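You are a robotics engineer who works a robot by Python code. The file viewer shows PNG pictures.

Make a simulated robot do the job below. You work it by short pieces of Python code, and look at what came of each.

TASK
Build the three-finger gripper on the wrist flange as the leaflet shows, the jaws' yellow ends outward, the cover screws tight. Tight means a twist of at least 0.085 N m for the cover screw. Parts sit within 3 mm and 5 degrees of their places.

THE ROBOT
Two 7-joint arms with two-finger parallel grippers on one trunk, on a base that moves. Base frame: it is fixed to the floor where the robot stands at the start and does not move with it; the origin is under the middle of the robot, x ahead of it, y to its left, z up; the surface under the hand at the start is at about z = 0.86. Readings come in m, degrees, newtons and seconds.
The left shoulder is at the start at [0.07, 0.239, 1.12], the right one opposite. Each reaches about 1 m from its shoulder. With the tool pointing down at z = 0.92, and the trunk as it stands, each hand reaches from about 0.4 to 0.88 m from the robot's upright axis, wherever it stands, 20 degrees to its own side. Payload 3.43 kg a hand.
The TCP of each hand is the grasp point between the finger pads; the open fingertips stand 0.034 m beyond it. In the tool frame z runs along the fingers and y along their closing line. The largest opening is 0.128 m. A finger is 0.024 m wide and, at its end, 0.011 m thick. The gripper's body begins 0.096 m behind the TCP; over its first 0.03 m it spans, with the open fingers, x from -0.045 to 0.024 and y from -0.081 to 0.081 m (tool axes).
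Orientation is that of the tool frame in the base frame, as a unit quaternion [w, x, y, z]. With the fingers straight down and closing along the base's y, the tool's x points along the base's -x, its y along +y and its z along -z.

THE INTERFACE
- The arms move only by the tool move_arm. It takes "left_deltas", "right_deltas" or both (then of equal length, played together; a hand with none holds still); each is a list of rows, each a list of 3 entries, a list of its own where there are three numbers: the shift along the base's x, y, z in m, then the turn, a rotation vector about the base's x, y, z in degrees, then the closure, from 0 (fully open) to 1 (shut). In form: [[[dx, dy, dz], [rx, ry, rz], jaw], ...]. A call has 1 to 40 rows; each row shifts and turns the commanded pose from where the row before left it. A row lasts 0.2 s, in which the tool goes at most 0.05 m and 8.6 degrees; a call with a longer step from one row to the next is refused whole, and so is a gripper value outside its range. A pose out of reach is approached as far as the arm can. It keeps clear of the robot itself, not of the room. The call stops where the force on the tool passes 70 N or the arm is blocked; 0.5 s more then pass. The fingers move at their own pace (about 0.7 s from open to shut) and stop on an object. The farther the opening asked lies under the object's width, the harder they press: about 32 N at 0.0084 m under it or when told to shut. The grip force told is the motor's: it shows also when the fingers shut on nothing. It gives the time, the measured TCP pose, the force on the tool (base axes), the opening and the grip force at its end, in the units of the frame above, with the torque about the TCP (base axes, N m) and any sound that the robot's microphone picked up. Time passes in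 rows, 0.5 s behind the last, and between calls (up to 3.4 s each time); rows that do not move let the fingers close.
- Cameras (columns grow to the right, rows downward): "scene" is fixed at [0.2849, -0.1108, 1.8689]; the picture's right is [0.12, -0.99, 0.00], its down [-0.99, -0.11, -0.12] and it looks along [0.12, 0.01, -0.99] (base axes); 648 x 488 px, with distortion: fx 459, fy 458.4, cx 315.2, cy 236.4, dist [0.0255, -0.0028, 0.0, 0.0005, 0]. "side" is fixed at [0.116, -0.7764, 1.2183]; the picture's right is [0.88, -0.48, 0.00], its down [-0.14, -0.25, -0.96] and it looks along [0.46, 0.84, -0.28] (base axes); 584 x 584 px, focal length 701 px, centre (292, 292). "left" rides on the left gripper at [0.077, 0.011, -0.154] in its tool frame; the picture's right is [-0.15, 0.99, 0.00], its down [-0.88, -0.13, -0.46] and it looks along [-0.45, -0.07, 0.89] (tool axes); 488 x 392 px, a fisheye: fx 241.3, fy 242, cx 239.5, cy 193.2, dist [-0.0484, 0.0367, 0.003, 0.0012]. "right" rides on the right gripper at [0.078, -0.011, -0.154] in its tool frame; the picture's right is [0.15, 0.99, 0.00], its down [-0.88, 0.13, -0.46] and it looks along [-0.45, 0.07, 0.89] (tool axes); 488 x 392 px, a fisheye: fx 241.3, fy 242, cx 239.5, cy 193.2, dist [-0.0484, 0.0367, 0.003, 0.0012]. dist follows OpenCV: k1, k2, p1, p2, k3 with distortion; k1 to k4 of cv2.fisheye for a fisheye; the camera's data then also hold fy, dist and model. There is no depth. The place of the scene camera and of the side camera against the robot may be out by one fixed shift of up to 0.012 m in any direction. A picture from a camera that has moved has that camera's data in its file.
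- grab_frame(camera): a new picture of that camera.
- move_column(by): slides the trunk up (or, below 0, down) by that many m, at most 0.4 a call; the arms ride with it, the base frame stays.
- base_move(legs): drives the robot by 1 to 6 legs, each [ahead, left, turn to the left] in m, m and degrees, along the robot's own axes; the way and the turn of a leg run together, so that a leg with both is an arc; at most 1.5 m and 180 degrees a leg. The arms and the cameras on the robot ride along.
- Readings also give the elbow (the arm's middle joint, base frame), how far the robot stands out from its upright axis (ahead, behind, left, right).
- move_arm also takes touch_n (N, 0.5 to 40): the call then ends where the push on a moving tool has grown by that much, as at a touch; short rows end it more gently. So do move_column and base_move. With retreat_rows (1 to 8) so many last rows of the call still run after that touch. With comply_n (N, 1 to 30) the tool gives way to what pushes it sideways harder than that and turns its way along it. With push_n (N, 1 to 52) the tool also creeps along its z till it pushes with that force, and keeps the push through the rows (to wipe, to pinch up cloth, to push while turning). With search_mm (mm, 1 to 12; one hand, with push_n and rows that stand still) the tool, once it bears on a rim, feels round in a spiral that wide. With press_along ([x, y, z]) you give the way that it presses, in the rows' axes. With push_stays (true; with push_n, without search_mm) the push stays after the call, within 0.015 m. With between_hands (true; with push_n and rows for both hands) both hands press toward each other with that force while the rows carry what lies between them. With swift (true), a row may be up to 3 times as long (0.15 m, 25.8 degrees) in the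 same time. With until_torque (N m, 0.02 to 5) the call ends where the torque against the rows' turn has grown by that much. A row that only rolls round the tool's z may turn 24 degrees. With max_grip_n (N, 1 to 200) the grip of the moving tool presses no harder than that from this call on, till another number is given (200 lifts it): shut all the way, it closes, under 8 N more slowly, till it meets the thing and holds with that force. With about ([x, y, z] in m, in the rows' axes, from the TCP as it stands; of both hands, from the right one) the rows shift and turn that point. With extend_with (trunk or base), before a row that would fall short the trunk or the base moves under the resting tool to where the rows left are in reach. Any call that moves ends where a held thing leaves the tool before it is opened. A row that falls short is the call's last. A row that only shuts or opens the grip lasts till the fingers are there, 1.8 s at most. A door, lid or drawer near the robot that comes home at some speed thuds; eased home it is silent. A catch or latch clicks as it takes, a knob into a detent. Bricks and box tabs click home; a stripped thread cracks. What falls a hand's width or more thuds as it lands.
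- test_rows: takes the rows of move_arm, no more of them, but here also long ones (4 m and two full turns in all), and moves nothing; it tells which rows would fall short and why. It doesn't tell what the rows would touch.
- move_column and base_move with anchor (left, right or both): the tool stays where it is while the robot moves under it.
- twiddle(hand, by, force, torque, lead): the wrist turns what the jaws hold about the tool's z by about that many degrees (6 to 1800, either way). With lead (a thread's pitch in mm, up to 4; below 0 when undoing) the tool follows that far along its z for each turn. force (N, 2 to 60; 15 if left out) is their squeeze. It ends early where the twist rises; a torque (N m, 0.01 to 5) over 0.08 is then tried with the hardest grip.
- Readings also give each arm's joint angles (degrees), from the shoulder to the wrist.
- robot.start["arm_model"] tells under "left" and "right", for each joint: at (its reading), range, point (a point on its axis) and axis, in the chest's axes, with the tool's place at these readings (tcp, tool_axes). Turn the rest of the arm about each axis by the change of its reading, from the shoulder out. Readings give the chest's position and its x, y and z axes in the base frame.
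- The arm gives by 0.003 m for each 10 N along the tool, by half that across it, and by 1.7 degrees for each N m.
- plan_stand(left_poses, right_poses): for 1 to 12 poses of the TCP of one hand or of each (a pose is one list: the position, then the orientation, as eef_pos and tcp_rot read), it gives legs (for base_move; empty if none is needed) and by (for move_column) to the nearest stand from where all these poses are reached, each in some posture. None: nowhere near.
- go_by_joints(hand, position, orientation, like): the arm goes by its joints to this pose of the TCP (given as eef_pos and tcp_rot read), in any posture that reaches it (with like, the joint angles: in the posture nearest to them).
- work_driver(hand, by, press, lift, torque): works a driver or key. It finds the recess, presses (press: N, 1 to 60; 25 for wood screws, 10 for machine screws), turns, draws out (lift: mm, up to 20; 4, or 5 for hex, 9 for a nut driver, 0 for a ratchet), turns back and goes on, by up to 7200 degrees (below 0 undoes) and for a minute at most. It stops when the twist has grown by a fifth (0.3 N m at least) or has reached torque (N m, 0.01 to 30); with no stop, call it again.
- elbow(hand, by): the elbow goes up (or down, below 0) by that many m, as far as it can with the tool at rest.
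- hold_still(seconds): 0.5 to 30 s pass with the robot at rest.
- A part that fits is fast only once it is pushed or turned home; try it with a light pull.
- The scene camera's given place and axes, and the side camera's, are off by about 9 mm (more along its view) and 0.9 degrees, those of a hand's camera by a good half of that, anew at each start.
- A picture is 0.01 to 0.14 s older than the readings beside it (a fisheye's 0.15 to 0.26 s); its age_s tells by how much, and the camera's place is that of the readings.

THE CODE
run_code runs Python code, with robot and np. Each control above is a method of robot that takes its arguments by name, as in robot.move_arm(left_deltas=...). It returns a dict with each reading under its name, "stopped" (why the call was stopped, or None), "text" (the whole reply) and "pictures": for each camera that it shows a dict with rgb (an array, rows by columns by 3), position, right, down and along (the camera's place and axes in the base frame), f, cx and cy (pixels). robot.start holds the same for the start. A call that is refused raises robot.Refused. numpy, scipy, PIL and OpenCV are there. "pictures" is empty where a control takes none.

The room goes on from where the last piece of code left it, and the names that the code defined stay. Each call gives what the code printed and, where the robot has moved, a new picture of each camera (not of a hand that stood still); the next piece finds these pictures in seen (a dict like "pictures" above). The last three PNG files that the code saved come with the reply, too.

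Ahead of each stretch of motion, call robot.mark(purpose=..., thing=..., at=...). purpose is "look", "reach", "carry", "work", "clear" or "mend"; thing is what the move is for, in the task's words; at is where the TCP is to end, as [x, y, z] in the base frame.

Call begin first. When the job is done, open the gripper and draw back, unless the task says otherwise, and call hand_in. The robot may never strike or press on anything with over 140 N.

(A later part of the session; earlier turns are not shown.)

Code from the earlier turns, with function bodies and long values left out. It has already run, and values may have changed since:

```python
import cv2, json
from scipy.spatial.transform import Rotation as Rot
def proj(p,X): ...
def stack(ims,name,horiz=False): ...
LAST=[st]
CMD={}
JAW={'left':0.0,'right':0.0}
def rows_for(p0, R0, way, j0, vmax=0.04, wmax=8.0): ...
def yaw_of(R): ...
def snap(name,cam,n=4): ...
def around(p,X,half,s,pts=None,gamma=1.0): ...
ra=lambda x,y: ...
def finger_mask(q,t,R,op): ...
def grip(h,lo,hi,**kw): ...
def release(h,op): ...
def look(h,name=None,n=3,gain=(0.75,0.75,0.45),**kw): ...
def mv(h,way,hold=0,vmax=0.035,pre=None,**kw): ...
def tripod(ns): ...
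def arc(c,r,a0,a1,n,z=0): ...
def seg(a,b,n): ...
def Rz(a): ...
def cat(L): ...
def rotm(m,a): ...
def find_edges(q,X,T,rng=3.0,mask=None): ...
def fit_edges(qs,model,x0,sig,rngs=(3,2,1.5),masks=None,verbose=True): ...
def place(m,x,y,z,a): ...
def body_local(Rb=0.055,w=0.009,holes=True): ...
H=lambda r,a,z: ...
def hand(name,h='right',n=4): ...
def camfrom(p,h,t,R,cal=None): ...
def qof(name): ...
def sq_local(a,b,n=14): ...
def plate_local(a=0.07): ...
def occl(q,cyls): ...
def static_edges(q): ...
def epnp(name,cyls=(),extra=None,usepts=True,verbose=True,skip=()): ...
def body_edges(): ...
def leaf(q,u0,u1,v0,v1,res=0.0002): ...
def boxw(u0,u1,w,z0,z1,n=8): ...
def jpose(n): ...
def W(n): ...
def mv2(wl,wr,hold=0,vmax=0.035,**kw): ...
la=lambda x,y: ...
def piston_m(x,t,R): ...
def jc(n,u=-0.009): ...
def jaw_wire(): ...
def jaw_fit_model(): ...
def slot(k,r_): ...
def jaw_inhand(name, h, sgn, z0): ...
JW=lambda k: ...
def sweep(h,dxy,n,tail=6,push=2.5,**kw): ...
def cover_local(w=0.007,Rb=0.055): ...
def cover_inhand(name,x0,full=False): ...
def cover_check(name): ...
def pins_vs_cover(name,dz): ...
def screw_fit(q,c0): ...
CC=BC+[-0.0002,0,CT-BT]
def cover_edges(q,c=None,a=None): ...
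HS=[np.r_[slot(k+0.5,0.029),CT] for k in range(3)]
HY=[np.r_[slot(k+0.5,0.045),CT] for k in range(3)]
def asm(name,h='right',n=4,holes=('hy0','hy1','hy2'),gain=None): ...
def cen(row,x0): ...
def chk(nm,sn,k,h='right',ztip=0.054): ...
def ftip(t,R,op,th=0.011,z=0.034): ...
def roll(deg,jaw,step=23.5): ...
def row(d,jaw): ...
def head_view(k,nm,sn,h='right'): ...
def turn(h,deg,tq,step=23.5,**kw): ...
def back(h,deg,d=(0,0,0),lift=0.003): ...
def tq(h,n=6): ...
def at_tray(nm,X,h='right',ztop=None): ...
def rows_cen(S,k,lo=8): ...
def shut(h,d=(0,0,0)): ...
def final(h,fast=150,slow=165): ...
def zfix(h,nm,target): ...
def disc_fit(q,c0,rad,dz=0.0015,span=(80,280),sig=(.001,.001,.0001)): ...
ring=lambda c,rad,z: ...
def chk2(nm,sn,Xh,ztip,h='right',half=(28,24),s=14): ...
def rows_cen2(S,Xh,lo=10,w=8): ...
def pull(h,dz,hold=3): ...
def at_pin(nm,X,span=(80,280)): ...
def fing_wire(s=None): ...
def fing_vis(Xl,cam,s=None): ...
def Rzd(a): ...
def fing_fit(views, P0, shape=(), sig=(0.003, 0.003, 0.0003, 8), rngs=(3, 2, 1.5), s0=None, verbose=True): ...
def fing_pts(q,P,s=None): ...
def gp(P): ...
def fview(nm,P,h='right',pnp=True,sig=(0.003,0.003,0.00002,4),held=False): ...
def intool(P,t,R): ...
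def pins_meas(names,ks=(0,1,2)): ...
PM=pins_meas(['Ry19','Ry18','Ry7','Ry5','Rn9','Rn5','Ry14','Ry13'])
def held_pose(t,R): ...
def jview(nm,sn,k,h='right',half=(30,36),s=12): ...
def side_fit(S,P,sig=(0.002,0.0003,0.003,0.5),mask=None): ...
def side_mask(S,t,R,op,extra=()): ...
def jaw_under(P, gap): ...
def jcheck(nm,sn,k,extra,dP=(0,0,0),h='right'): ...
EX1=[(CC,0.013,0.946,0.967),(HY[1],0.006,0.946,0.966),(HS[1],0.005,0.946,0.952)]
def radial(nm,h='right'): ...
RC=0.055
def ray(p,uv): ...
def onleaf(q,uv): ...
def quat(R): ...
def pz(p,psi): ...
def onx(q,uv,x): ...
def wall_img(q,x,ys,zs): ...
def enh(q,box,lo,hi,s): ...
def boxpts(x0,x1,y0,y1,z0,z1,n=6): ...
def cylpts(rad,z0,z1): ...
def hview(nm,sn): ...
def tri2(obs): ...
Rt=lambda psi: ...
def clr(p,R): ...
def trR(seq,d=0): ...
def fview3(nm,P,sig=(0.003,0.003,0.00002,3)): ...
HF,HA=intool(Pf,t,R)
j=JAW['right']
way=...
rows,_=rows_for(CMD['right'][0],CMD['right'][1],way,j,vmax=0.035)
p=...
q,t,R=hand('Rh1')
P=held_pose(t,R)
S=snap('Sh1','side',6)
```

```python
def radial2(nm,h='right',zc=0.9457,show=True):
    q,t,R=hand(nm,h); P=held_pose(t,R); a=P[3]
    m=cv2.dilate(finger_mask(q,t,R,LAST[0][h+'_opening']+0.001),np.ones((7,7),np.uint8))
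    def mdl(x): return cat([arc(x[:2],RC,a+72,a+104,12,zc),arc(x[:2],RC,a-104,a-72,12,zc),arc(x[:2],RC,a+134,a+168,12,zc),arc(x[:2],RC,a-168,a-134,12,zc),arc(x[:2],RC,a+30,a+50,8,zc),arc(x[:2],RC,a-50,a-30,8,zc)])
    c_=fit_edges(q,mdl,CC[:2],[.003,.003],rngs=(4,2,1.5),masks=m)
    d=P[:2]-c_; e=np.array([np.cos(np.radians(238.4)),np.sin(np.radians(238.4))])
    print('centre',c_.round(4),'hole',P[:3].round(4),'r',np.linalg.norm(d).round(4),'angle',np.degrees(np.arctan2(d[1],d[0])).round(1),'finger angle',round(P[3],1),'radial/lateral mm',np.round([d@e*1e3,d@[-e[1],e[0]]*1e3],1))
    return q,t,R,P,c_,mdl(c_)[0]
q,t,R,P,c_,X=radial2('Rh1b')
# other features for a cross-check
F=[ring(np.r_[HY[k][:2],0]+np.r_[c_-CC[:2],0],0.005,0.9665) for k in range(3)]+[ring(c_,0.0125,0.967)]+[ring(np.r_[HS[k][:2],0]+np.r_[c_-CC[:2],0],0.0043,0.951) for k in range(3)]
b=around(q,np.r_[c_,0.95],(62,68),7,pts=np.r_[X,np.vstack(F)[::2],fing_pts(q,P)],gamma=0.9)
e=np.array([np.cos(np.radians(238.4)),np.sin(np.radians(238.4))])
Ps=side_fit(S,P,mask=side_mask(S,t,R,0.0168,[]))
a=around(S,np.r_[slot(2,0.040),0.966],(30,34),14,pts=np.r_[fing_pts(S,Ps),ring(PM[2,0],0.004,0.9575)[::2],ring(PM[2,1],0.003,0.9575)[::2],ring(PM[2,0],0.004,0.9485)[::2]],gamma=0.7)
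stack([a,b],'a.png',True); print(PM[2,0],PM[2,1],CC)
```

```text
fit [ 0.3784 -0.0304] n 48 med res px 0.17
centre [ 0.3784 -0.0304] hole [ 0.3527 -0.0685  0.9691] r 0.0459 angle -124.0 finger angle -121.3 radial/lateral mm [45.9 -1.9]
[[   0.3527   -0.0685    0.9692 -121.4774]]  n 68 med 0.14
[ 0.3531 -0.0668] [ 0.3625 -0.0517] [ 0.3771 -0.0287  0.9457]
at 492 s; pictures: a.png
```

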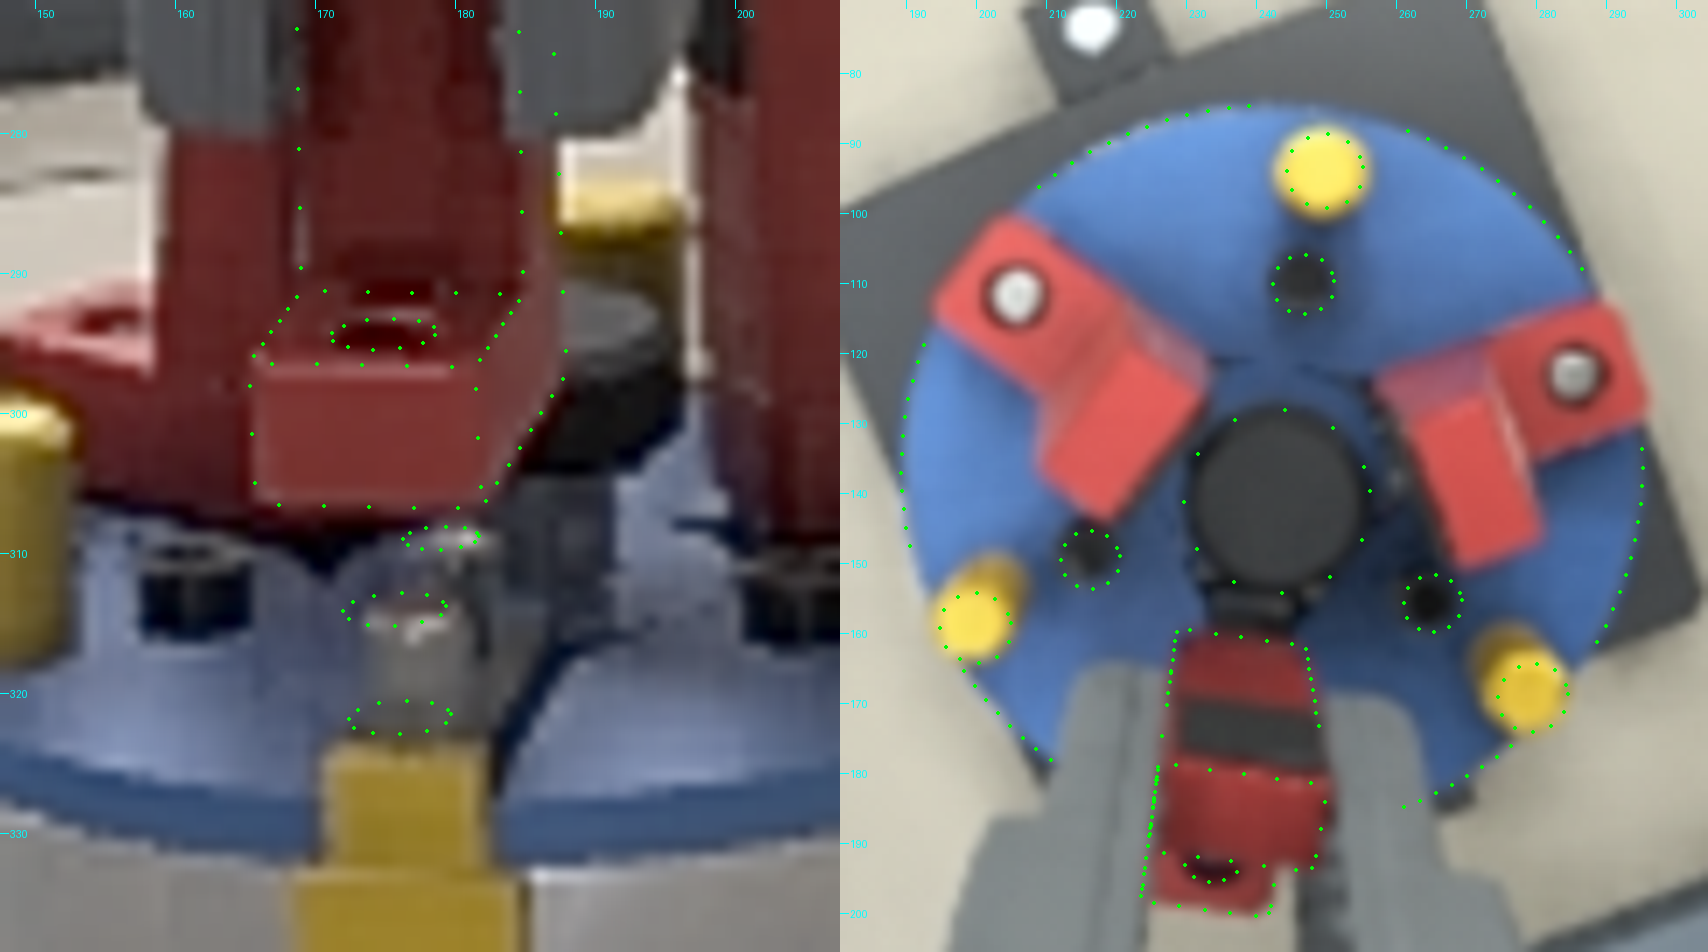

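```python
c=CMD['right'][0]
r=mv('right',[((c[0]+0.0014,c[1]-0.0003,1.0215),Rt(-121.6),None,0.004)],hold=2,touch_n=5)
def look2(nm):
    q,t,R,P,c_,X=radial2(nm); S=snap('S'+nm,'side',6)
    Ps=side_fit(S,P,mask=side_mask(S,t,R,0.0168,[]))
    ee=np.array([np.cos(np.radians(Ps[3])),np.sin(np.radians(Ps[3]))])
    pts=np.r_[fing_pts(S,Ps),ring(Ps[:2],0.004,0.9500)[::2],ring(Ps[:2],0.004,0.9575)[::2]]
    print('hole u at z .953',proj(S,np.r_[Ps[:2],0.953])[0].round(2))
    a=around(S,np.r_[slot(2,0.040),0.960],(22,24),20,pts=pts,gamma=0.7)
    b=around(q,np.r_[c_,0.95],(66,68),7,pts=np.r_[X,fing_pts(q,P)],gamma=0.9)
    stack([a,b],'a.png',True); return q,t,R,P,S,Ps
q,t,R,P,S,Ps=look2('Rh2')
```

```text
t=493.6 right p=[ 0.3618 -0.0583  1.0208] tipz=0.9868 yaw=-121.4 tilt=[ 4.58 -2.29] F=[-0.5, -0.1, -0.6] T=[0.03, -0.02, -0.02] open=0.0167 grip=31.9 q=[113, 28, -90, 133, -71, 80, 46] stop=None
   meas-cmd mm [ 0.2 -2.8 -0.7]
fit [ 0.3781 -0.0302] n 45 med res px 0.16
centre [ 0.3781 -0.0302] hole [ 0.3543 -0.0686  0.9605] r 0.0451 angle -121.7 finger angle -121.3 radial/lateral mm [45.1 -0.1]
[[   0.3545   -0.0687    0.9609 -121.207 ]]  n 65 med 0.15
hole u at z .953 [177.67 318.19]
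at 494 s; pictures: scene, right, side, a.png
```

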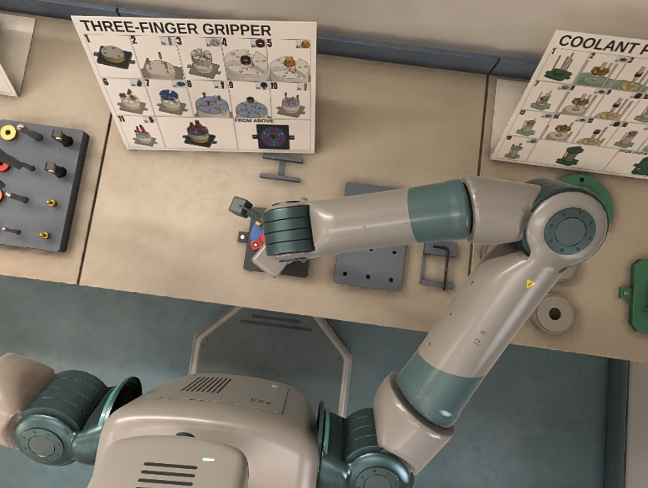

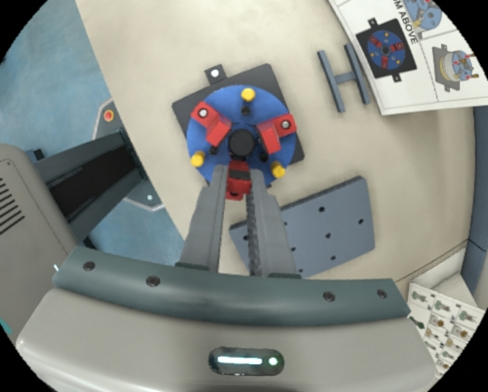

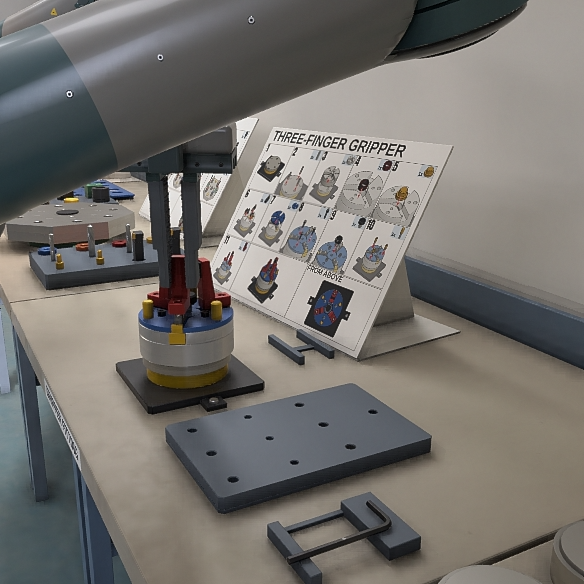

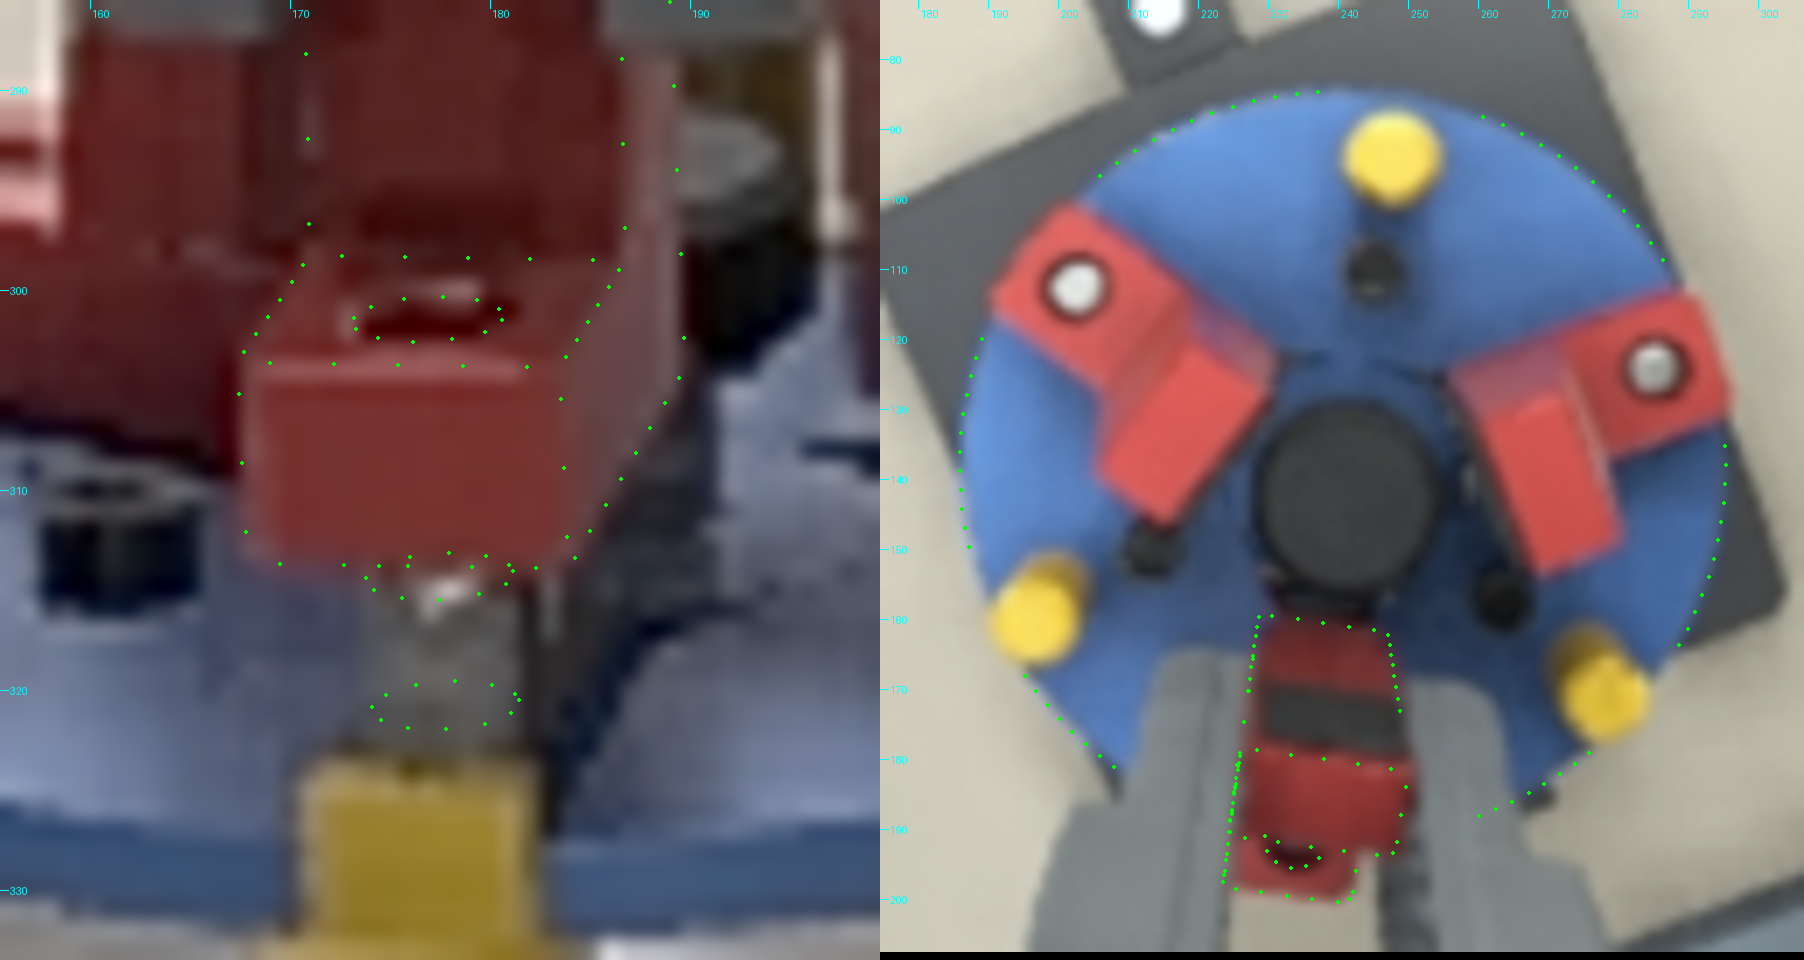

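```python
c=CMD['right'][0].copy()
r=mv('right',[((c[0],c[1],1.005),Rt(-121.6),None,0.002)],hold=1,touch_n=7)
print(r['text'])
q,t,R,P,S,Ps=look2('Rh3')
```

```text
t=495.2 right p=[ 0.3618 -0.0568  1.0167] tipz=0.9827 yaw=-121.4 tilt=[ 4.48 -2.35] F=[0.7, 1.2, 0.3] T=[-0.01, 0.0, 0.02] open=0.0167 grip=32.1 q=[113, 28, -90, 133, -72, 80, 46] stop=stopped in row 5 (right hand): the force on the tool changed by as much as was asked; the commanded pose now lies on the row's line, as far along as the tool got
   stopped in row 5 (right hand): the force on the tool changed by as much as was asked; the commanded pose now lies on the row's line, as far along as the tool got
   meas-cmd mm [ 0.2 -1.3 11.7]
time: 495.2
left_eef_pos: [0.4219, 0.4499, 1.0913]
left_tcp_rot: [-0.001, -0.486, 0.874, -0.003]
left_wrist_force: [0.0, -0.3, -0.4]
left_wrist_torque: [0.01, 0.0, 0.02]
left_opening: 0.0342
left_grasp_force: 0.0
left_joint angles: [118.4, 73.8, -89.6, 113.7, -70.7, 111.4, -77.8]
left_elbow: [0.175, 0.6413, 1.1938]
right_eef_pos: [0.3618, -0.0568, 1.0167]
right_tcp_rot: [-0.024, 0.871, 0.489, 0.037]
right_wrist_force: [0.7, 1.2, 0.3]
right_wrist_torque: [-0.01, 0.0, 0.02]
right_opening: 0.0167
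right_grasp_force: 32.1
right_joint angles: [112.7, 27.5, -89.9, 132.9, -71.6, 80.4, 46.0]
right_elbow: [0.4032, -0.4127, 1.2736]
right joints allow a turn about the tool's z of: [180.0, -220.0]
trunk travel left (down, up): [-0.603, 0.337]
robot x, y, heading: [-0.0288, 0.0003, -0.1]
stands out: [0.519, 0.299, 0.717, 0.471]
chest position: [-0.0263, 0.0014, 1.1227]
chest axes: [[1.0, -0.0036, -0.0031], [0.0036, 1.0, -0.0013], [0.0031, 0.0013, 1.0]]
stopped in row 5 (right hand): the force on the tool changed by as much as was asked; the commanded pose now lies on the row's line, as far along as the tool got
fit [ 0.3778 -0.0306] n 46 med res px 0.14
centre [ 0.3778 -0.0306] hole [ 0.3545 -0.0685  0.956 ] r 0.0445 angle -121.5 finger angle -121.2 radial/lateral mm [44.5  0.1]
[[   0.3546   -0.0685    0.9564 -121.3257]]  n 65 med 0.17
hole u at z .953 [177.7  318.15]
at 495 s; pictures: scene, right, side, a.png
```

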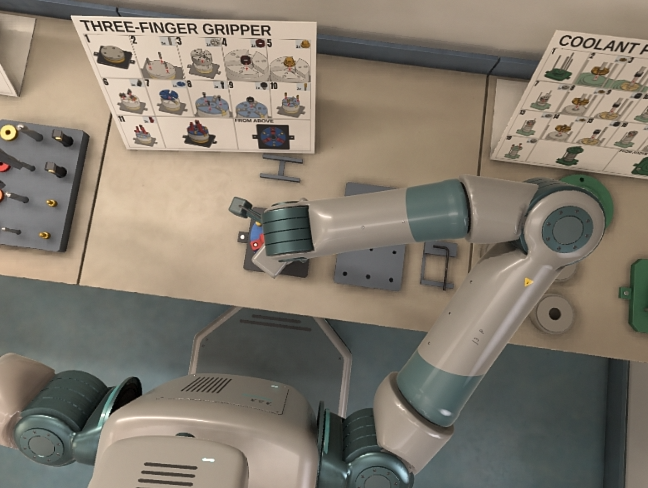

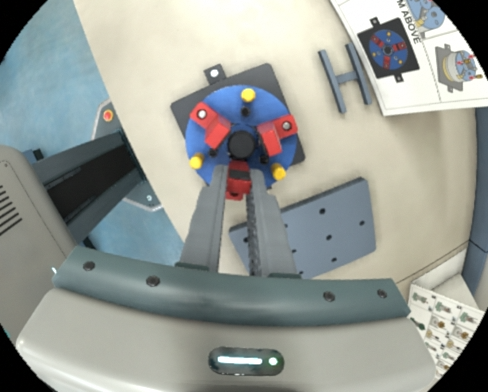

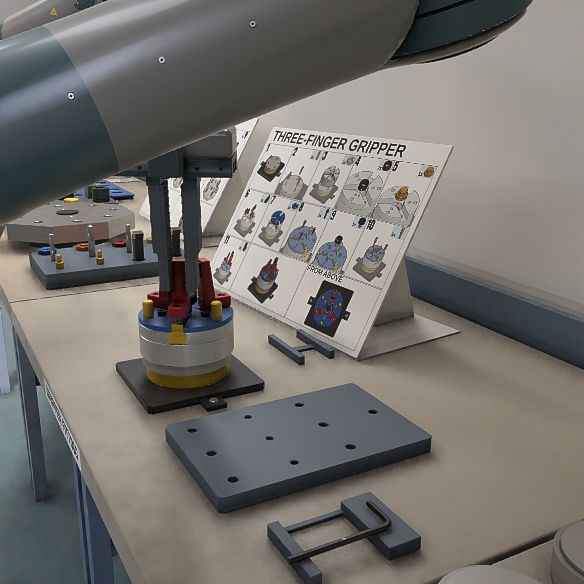

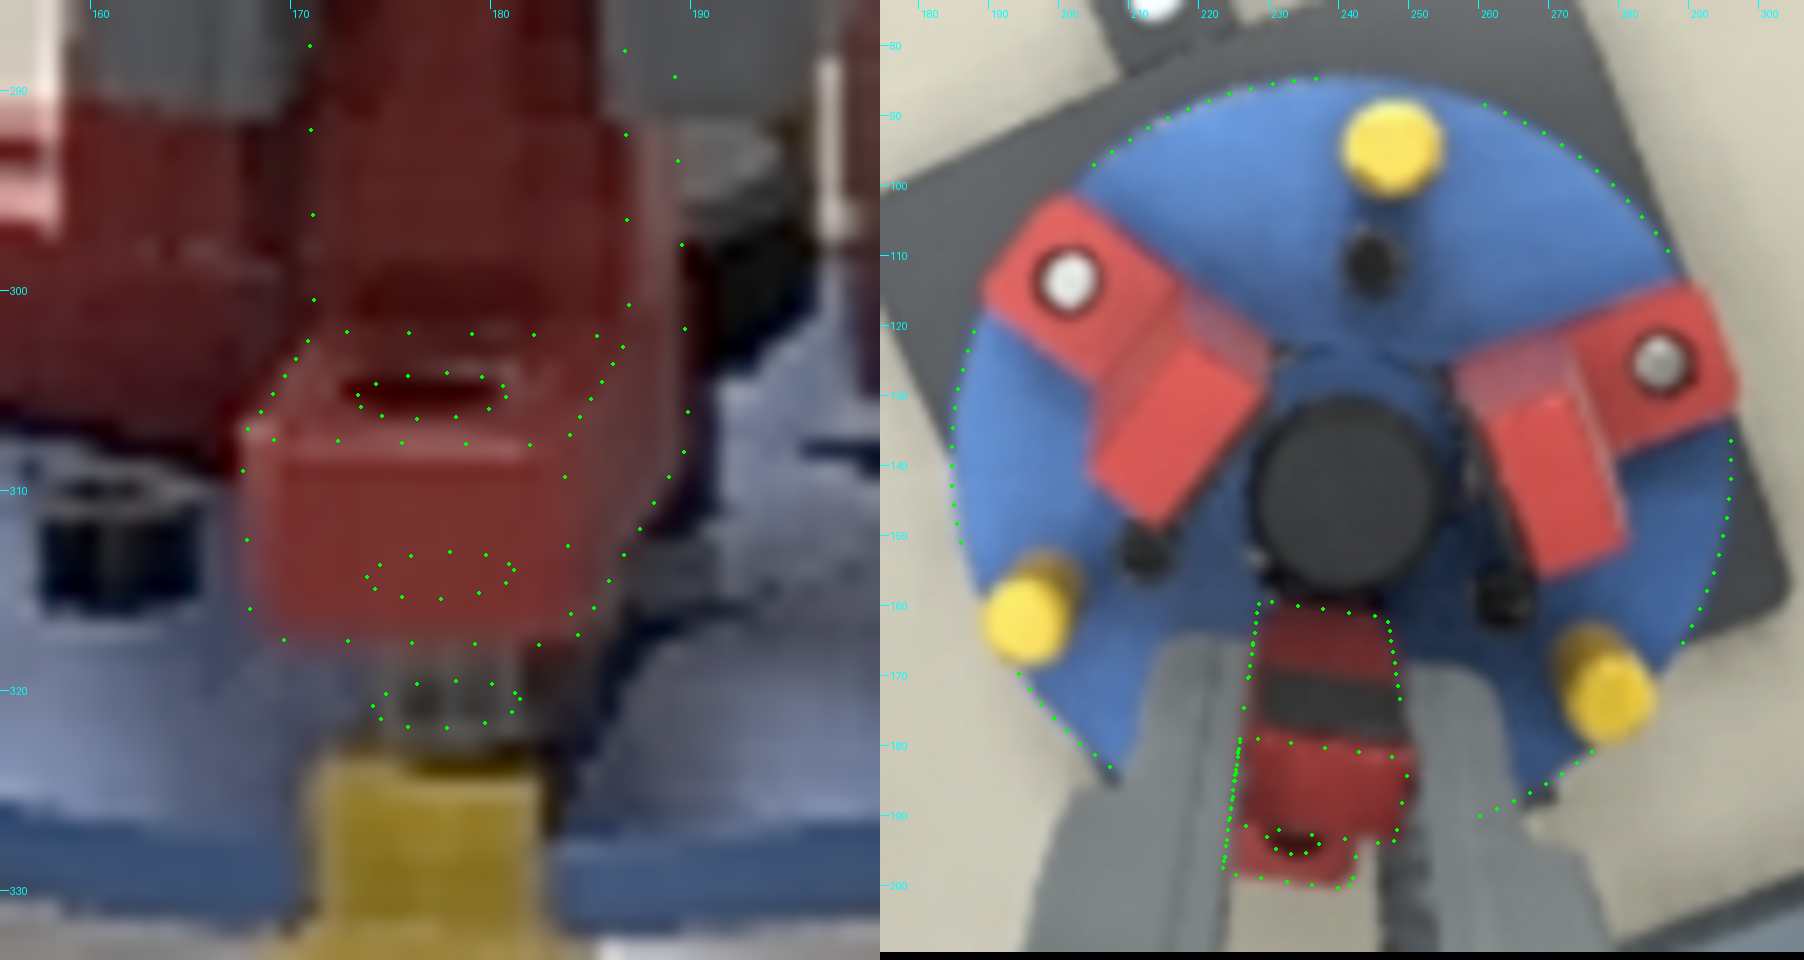

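```python
robot.mark(purpose='work',thing='third red finger onto the jaw pins',at=[0.3612,-0.0577,1.009])
r=sweep('right',(-0.0007,-0.0011),4,tail=5,push=3)
print(r['text'][-300:])
q,t,R,P,S,Ps=look2('Rh4')
```

```text
t=497.1 right p=[ 0.3622 -0.0573  1.0106] tipz=0.9766 yaw=-121.4 tilt=[ 4.48 -2.35] F=[1.0, -0.1, 0.4] T=[0.0, 0.0, 0.0] open=0.0167 grip=31.9 q=[112, 27, -90, 133, -73, 80, 46] stop=None
urn about the tool's z of: [180.0, -220.0]
trunk travel left (down, up): [-0.603, 0.337]
robot x, y, heading: [-0.0288, 0.0003, -0.1]
stands out: [0.519, 0.299, 0.717, 0.47]
chest position: [-0.0261, 0.0015, 1.1227]
chest axes: [[1.0, -0.0037, -0.0033], [0.0037, 1.0, -0.0014], [0.0033, 0.0014, 1.0]]
fit [ 0.3775 -0.0312] n 45 med res px 0.1
centre [ 0.3775 -0.0312] hole [ 0.3537 -0.0687  0.9499] r 0.0445 angle -122.4 finger angle -121.3 radial/lateral mm [44.5 -0.6]
[[   0.3544   -0.0687    0.9498 -121.3743]]  n 66 med 0.23
hole u at z .953 [177.56 318.23]
at 497 s; pictures: scene, right, side, a.png
```

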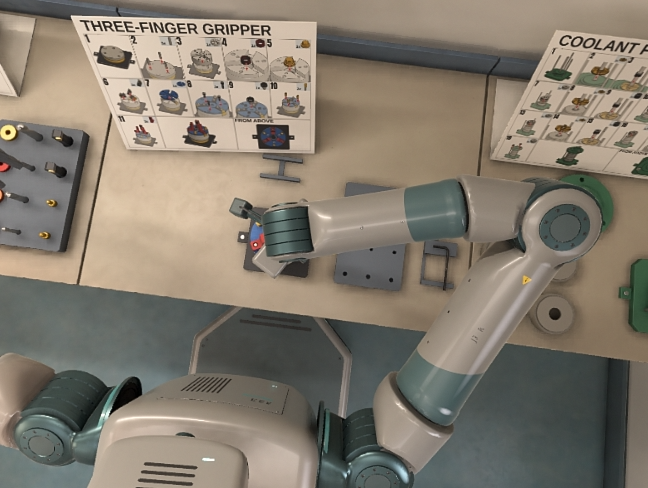

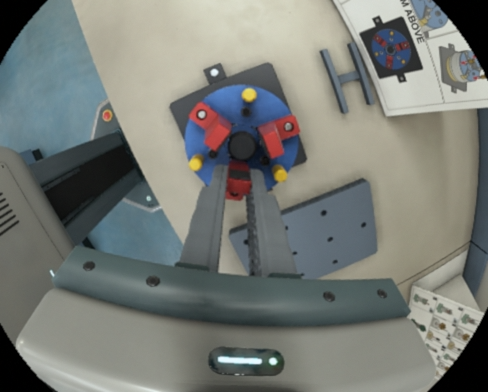

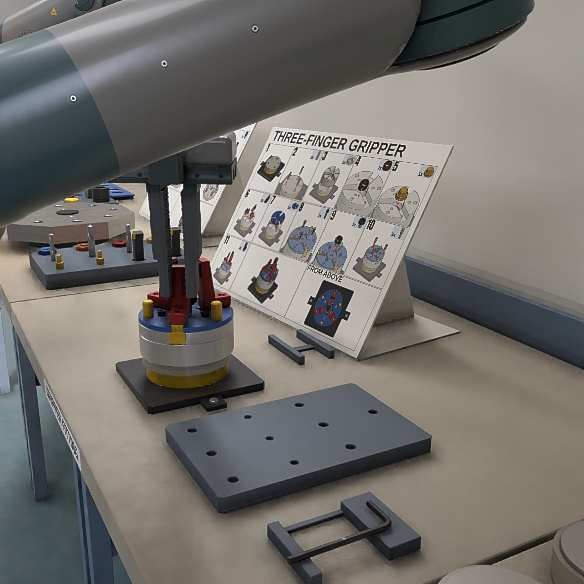

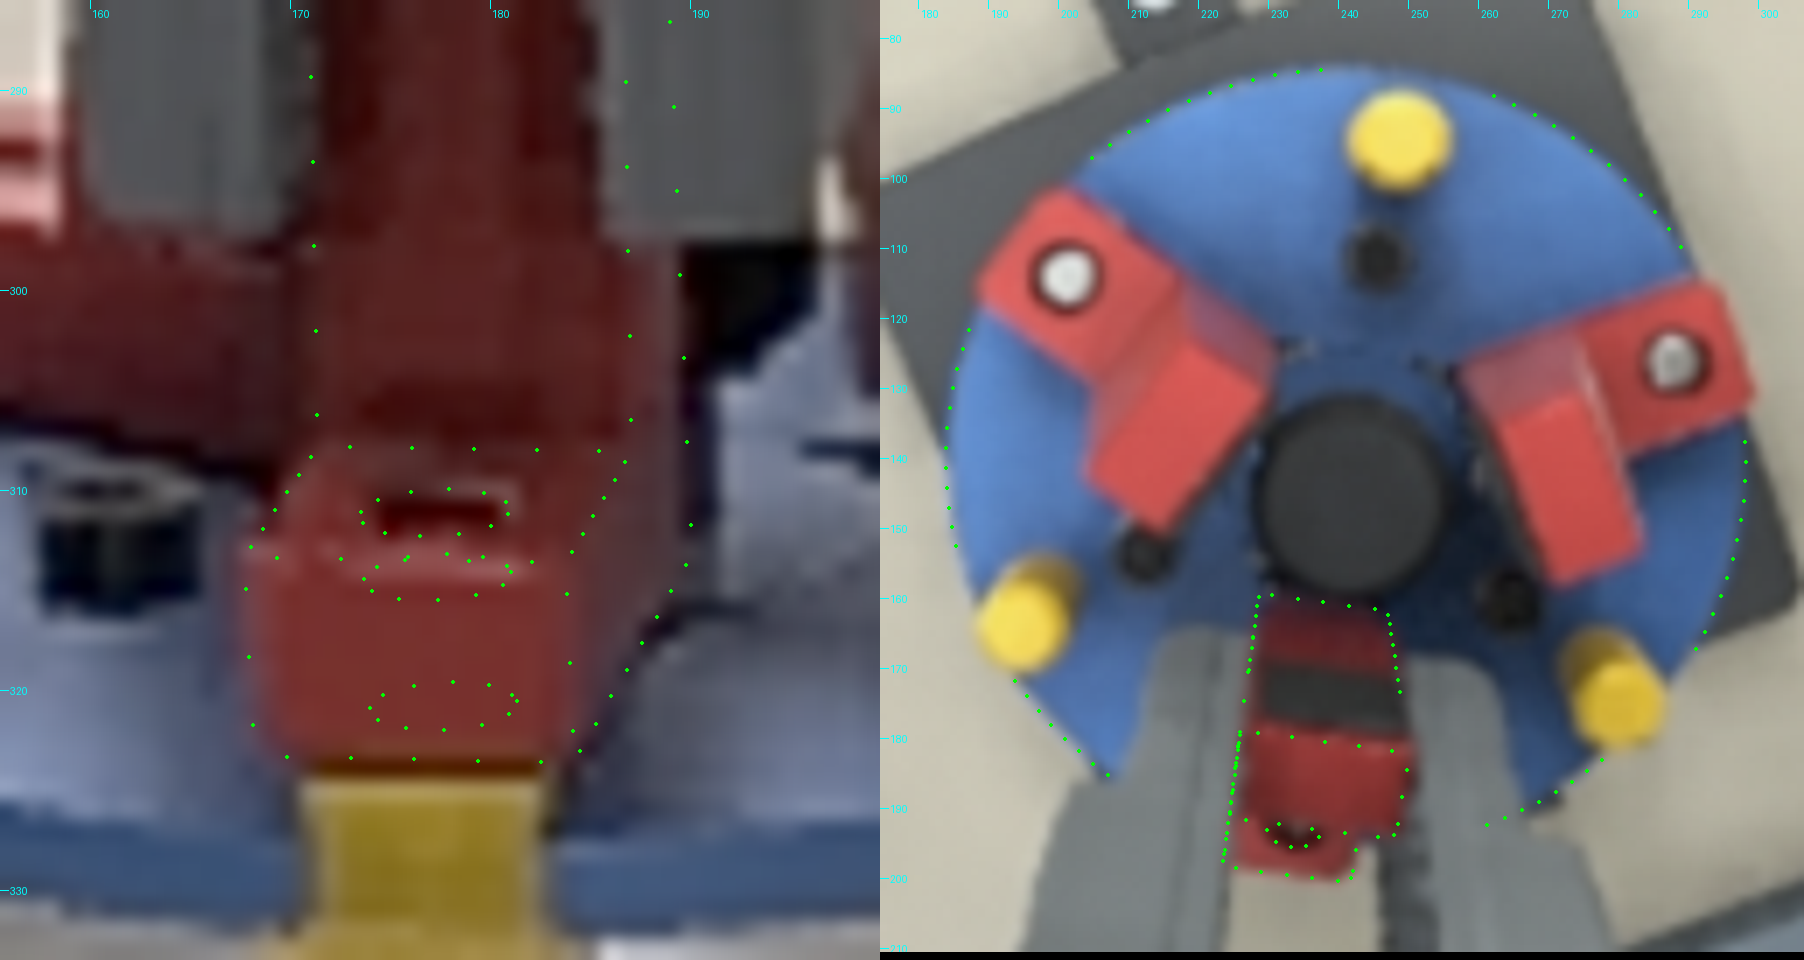

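```python
c=CMD['right'][0].copy(); print(c)
r=mv('right',[((c[0],c[1],1.002),Rt(-121.6),None,0.0015)],hold=1,touch_n=10)
print([ (k,v) for k,v in r.items() if 'sound' in k or 'heard' in k]); print(r['text'][-400:])
q,t,R,P,S,Ps=look2('Rh5')
```

```text
[ 0.3609 -0.0566  1.0104]
t=498.6 right p=[ 0.3623 -0.0568  1.0081] tipz=0.9741 yaw=-121.4 tilt=[ 4.48 -2.35] F=[0.9, -0.5, -0.8] T=[0.03, -0.04, 0.03] open=0.0167 grip=31.9 q=[112, 27, -90, 133, -73, 80, 46] stop=stopped in row 5 (right hand): the force on the tool changed by as much as was asked; the commanded pose now lies on the row's line, as far along as the tool got
   heard: snap
   stopped in row 5 (right hand): the force on the tool changed by as much as was asked; the commanded pose now lies on the row's line, as far along as the tool got
   meas-cmd mm [ 1.4 -0.2  6.1]
[('heard', 'snap')]
-0.603, 0.337]
robot x, y, heading: [-0.0288, 0.0003, -0.1]
stands out: [0.52, 0.299, 0.717, 0.471]
chest position: [-0.0261, 0.0015, 1.1225]
chest axes: [[1.0, -0.0036, -0.0033], [0.0036, 1.0, -0.0014], [0.0033, 0.0014, 1.0]]
heard: snap
stopped in row 5 (right hand): the force on the tool changed by as much as was asked; the commanded pose now lies on the row's line, as far along as the tool got
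fit [ 0.378  -0.0302] n 46 med res px 0.11
centre [ 0.378  -0.0302] hole [ 0.3545 -0.0681  0.9483] r 0.0446 angle -121.9 finger angle -121.3 radial/lateral mm [44.6 -0.2]
[[   0.3549   -0.0681    0.9486 -121.5161]]  n 65 med 0.19
hole u at z .953 [177.84 318.  ]
at 499 s; pictures: scene, side, a.png
```

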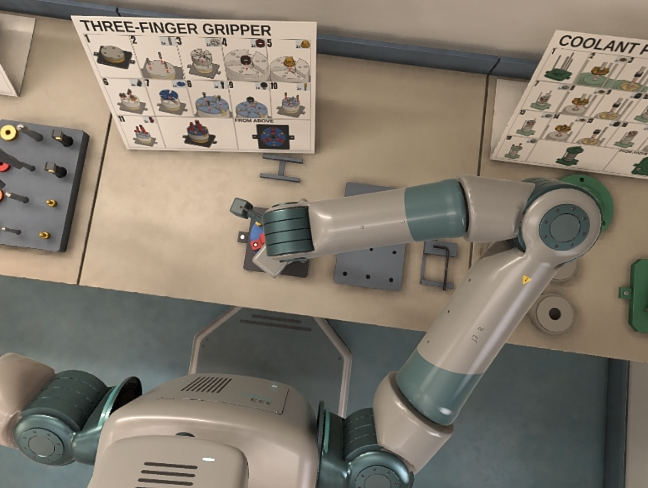

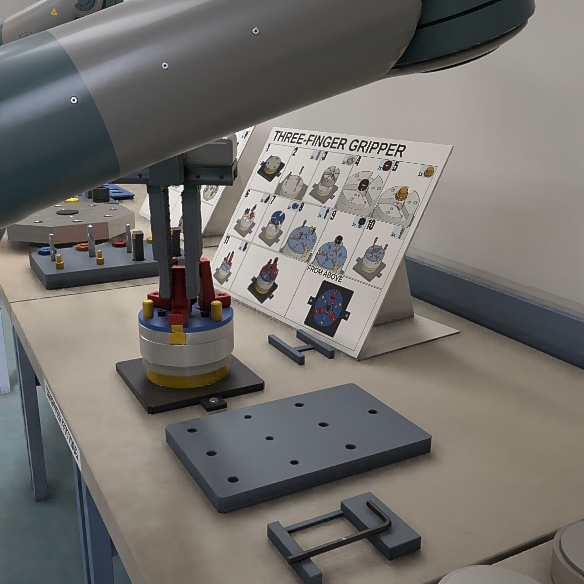

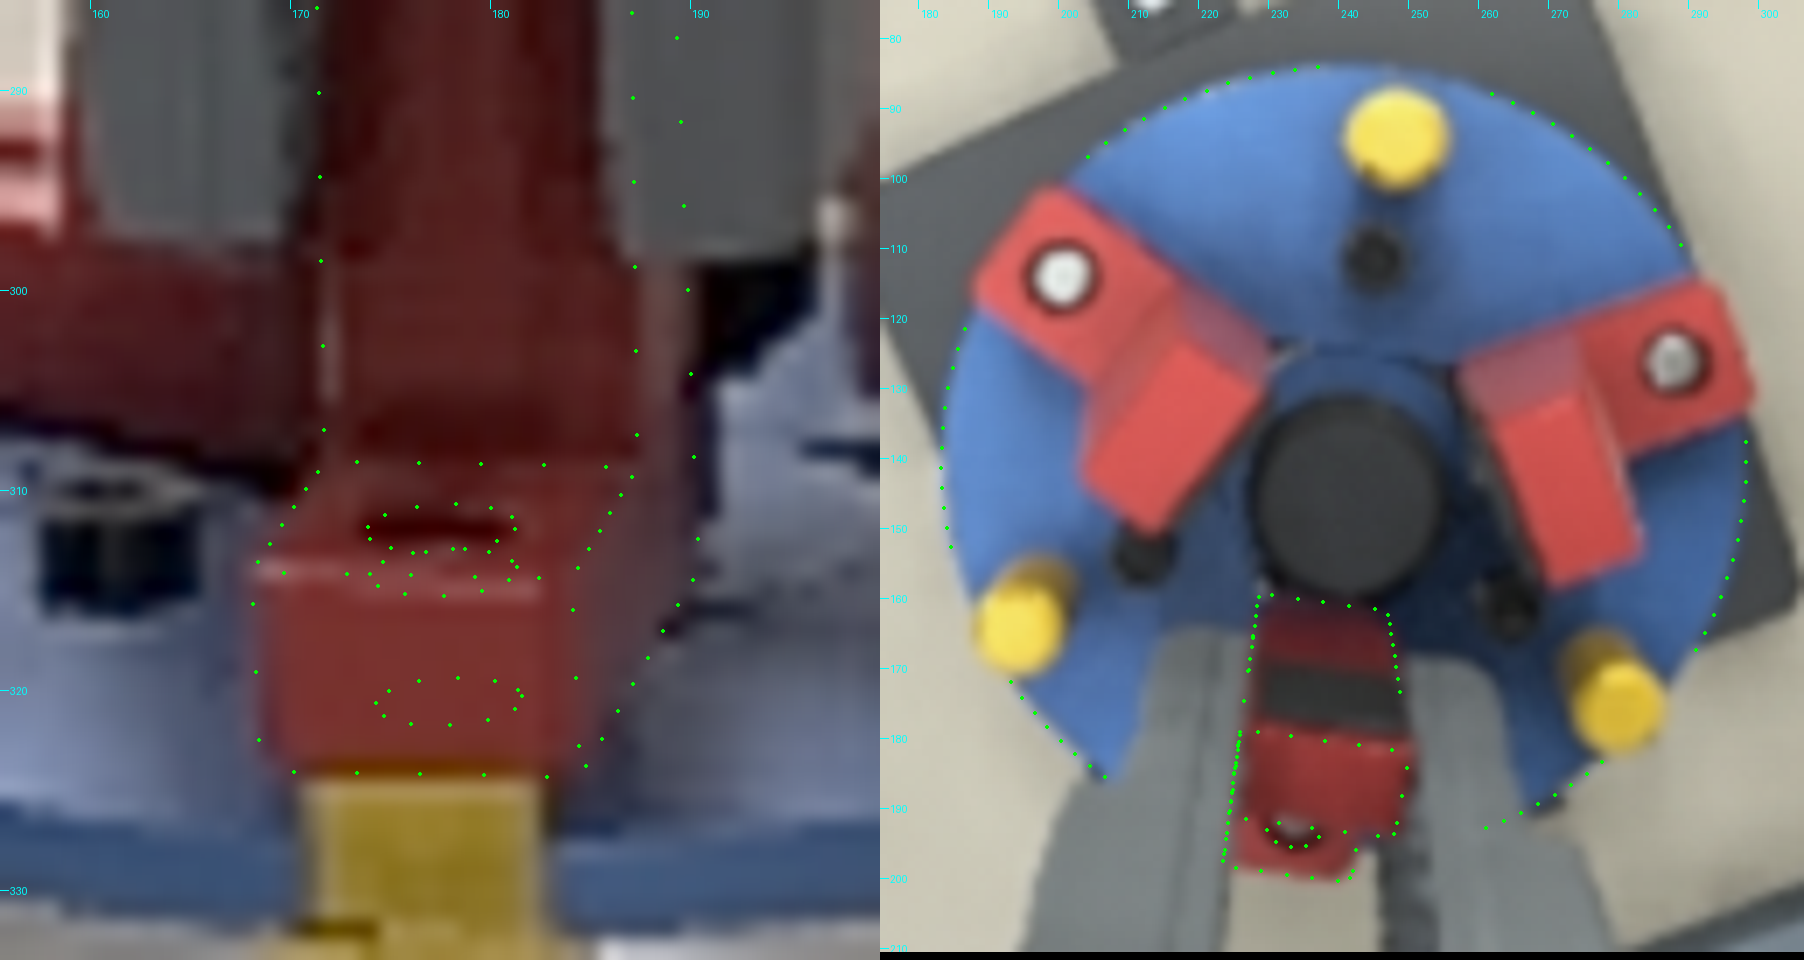

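```python
r=pull('right',0.002)
print([(k,v) for k,v in r.items() if 'heard' in k or 'mean' in k])
q,t,R,P,S,Ps=look2('Rh6')
```

```text
t=499.7 right p=[ 0.3627 -0.0565  1.0094] tipz=0.9754 yaw=-121.4 tilt=[ 4.23 -2.62] F=[1.4, -2.1, -4.0] T=[-0.06, -0.07, -0.03] open=0.0167 grip=31.6 q=[112, 27, -90, 134, -73, 80, 47] stop=None
   mean F [1.44, -1.16, -3.5]
[('left_mean force', [0.06, -0.43, 0.01]), ('right_mean force', [1.44, -1.16, -3.5])]
fit [ 0.3784 -0.0303] n 45 med res px 0.11
centre [ 0.3784 -0.0303] hole [ 0.3543 -0.0686  0.9494] r 0.0453 angle -122.1 finger angle -121.4 radial/lateral mm [45.3 -0.4]
[[   0.3542   -0.0686    0.9491 -121.4132]]  n 63 med 0.23
hole u at z .953 [177.44 318.22]
at 500 s; pictures: scene, side, a.png
```

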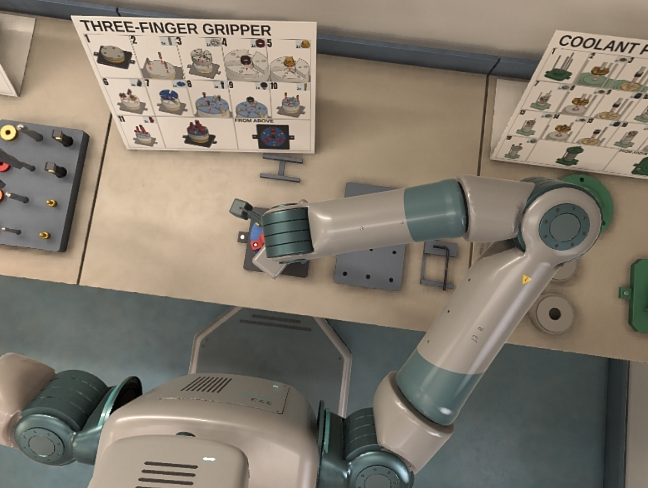

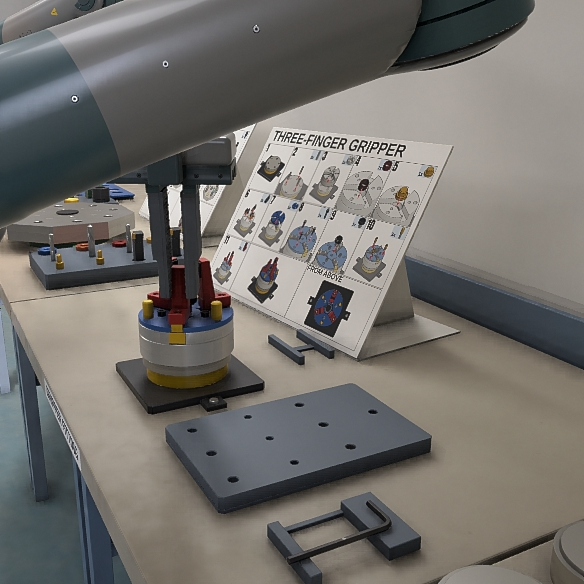

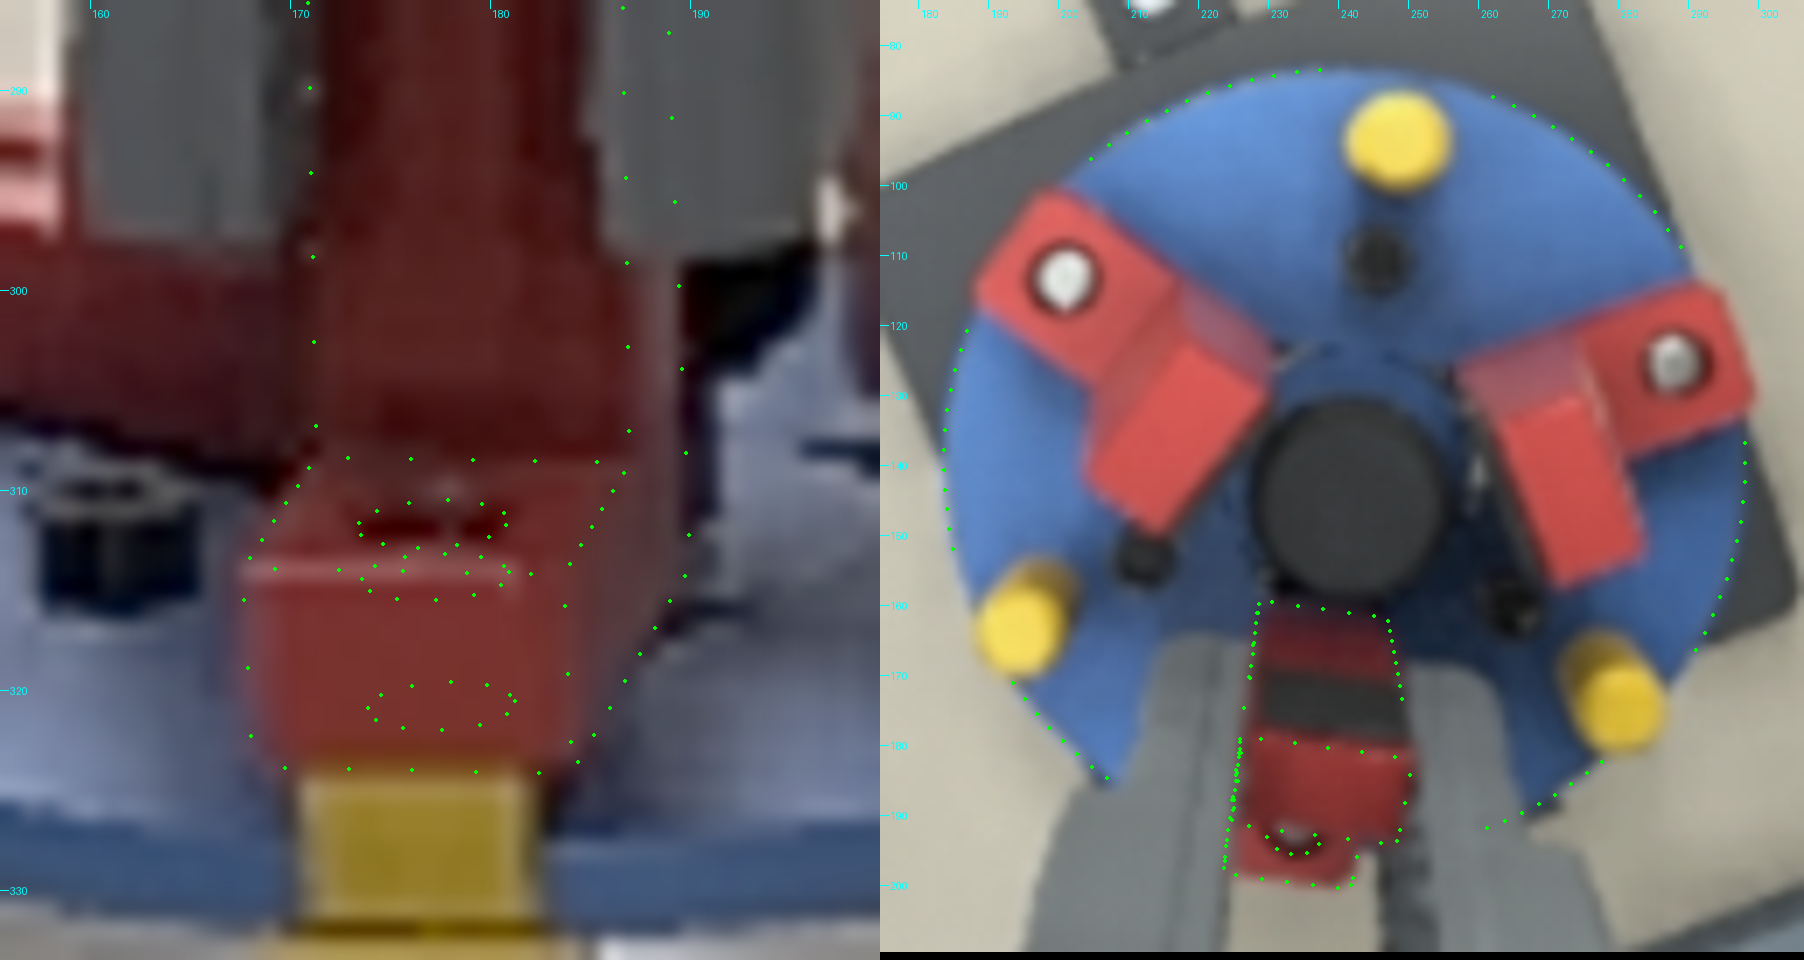

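```python
robot.mark(purpose='clear',thing='third red finger',at=[0.352,-0.075,1.075])
c=CMD['right'][0].copy()
r=mv('right',[((c[0],c[1],c[2]-0.0018),Rt(-121.6),None,0.002)])
r=release('right',0.032)
assert r['right_opening']>0.028
r=mv('right',[((c[0]-0.001,c[1]-0.002,1.035),Rt(-121.6),None,0.014),((0.352,-0.075,1.075),Rt(-121.6),None,0.025)],hold=1)
q,t,R=hand('Rfin',n=6); S=snap('Sfin','side',6)
stack([around(S,np.r_[CC[:2],0.935],(80,78),6,gamma=0.75),around(q,np.r_[CC[:2],0.95],(66,66),7,gamma=0.9)],'a.png',True)
```

```text
t=500.1 right p=[ 0.3626 -0.0564  1.0094] tipz=0.9754 yaw=-121.4 tilt=[ 4.23 -2.62] F=[2.9, -1.2, -3.0] T=[0.0, -0.13, -0.01] open=0.0167 grip=32.2 q=[112, 27, -90, 134, -73, 80, 47] stop=None
   meas-cmd mm [1.7 0.2 1.1]
t=500.9 right p=[ 0.3612 -0.0565  1.0091] tipz=0.9751 yaw=-121.4 tilt=[ 4.28 -2.46] F=[0.0, -0.6, -0.5] T=[-0.01, 0.01, 0.02] open=0.0317 grip=0.0 q=[112, 27, -90, 134, -73, 80, 47] stop=None
t=502.4 right p=[ 0.3534 -0.0732  1.0752] tipz=1.0412 yaw=-121.4 tilt=[ 4.23 -2.62] F=[0.5, 0.9, -0.3] T=[-0.01, 0.02, 0.0] open=0.0317 grip=0.2 q=[117, 30, -84, 131, -63, 85, 43] stop=None
   meas-cmd mm [1.4 1.8 0.2]
at 502 s; pictures: scene, right, side, a.png
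```

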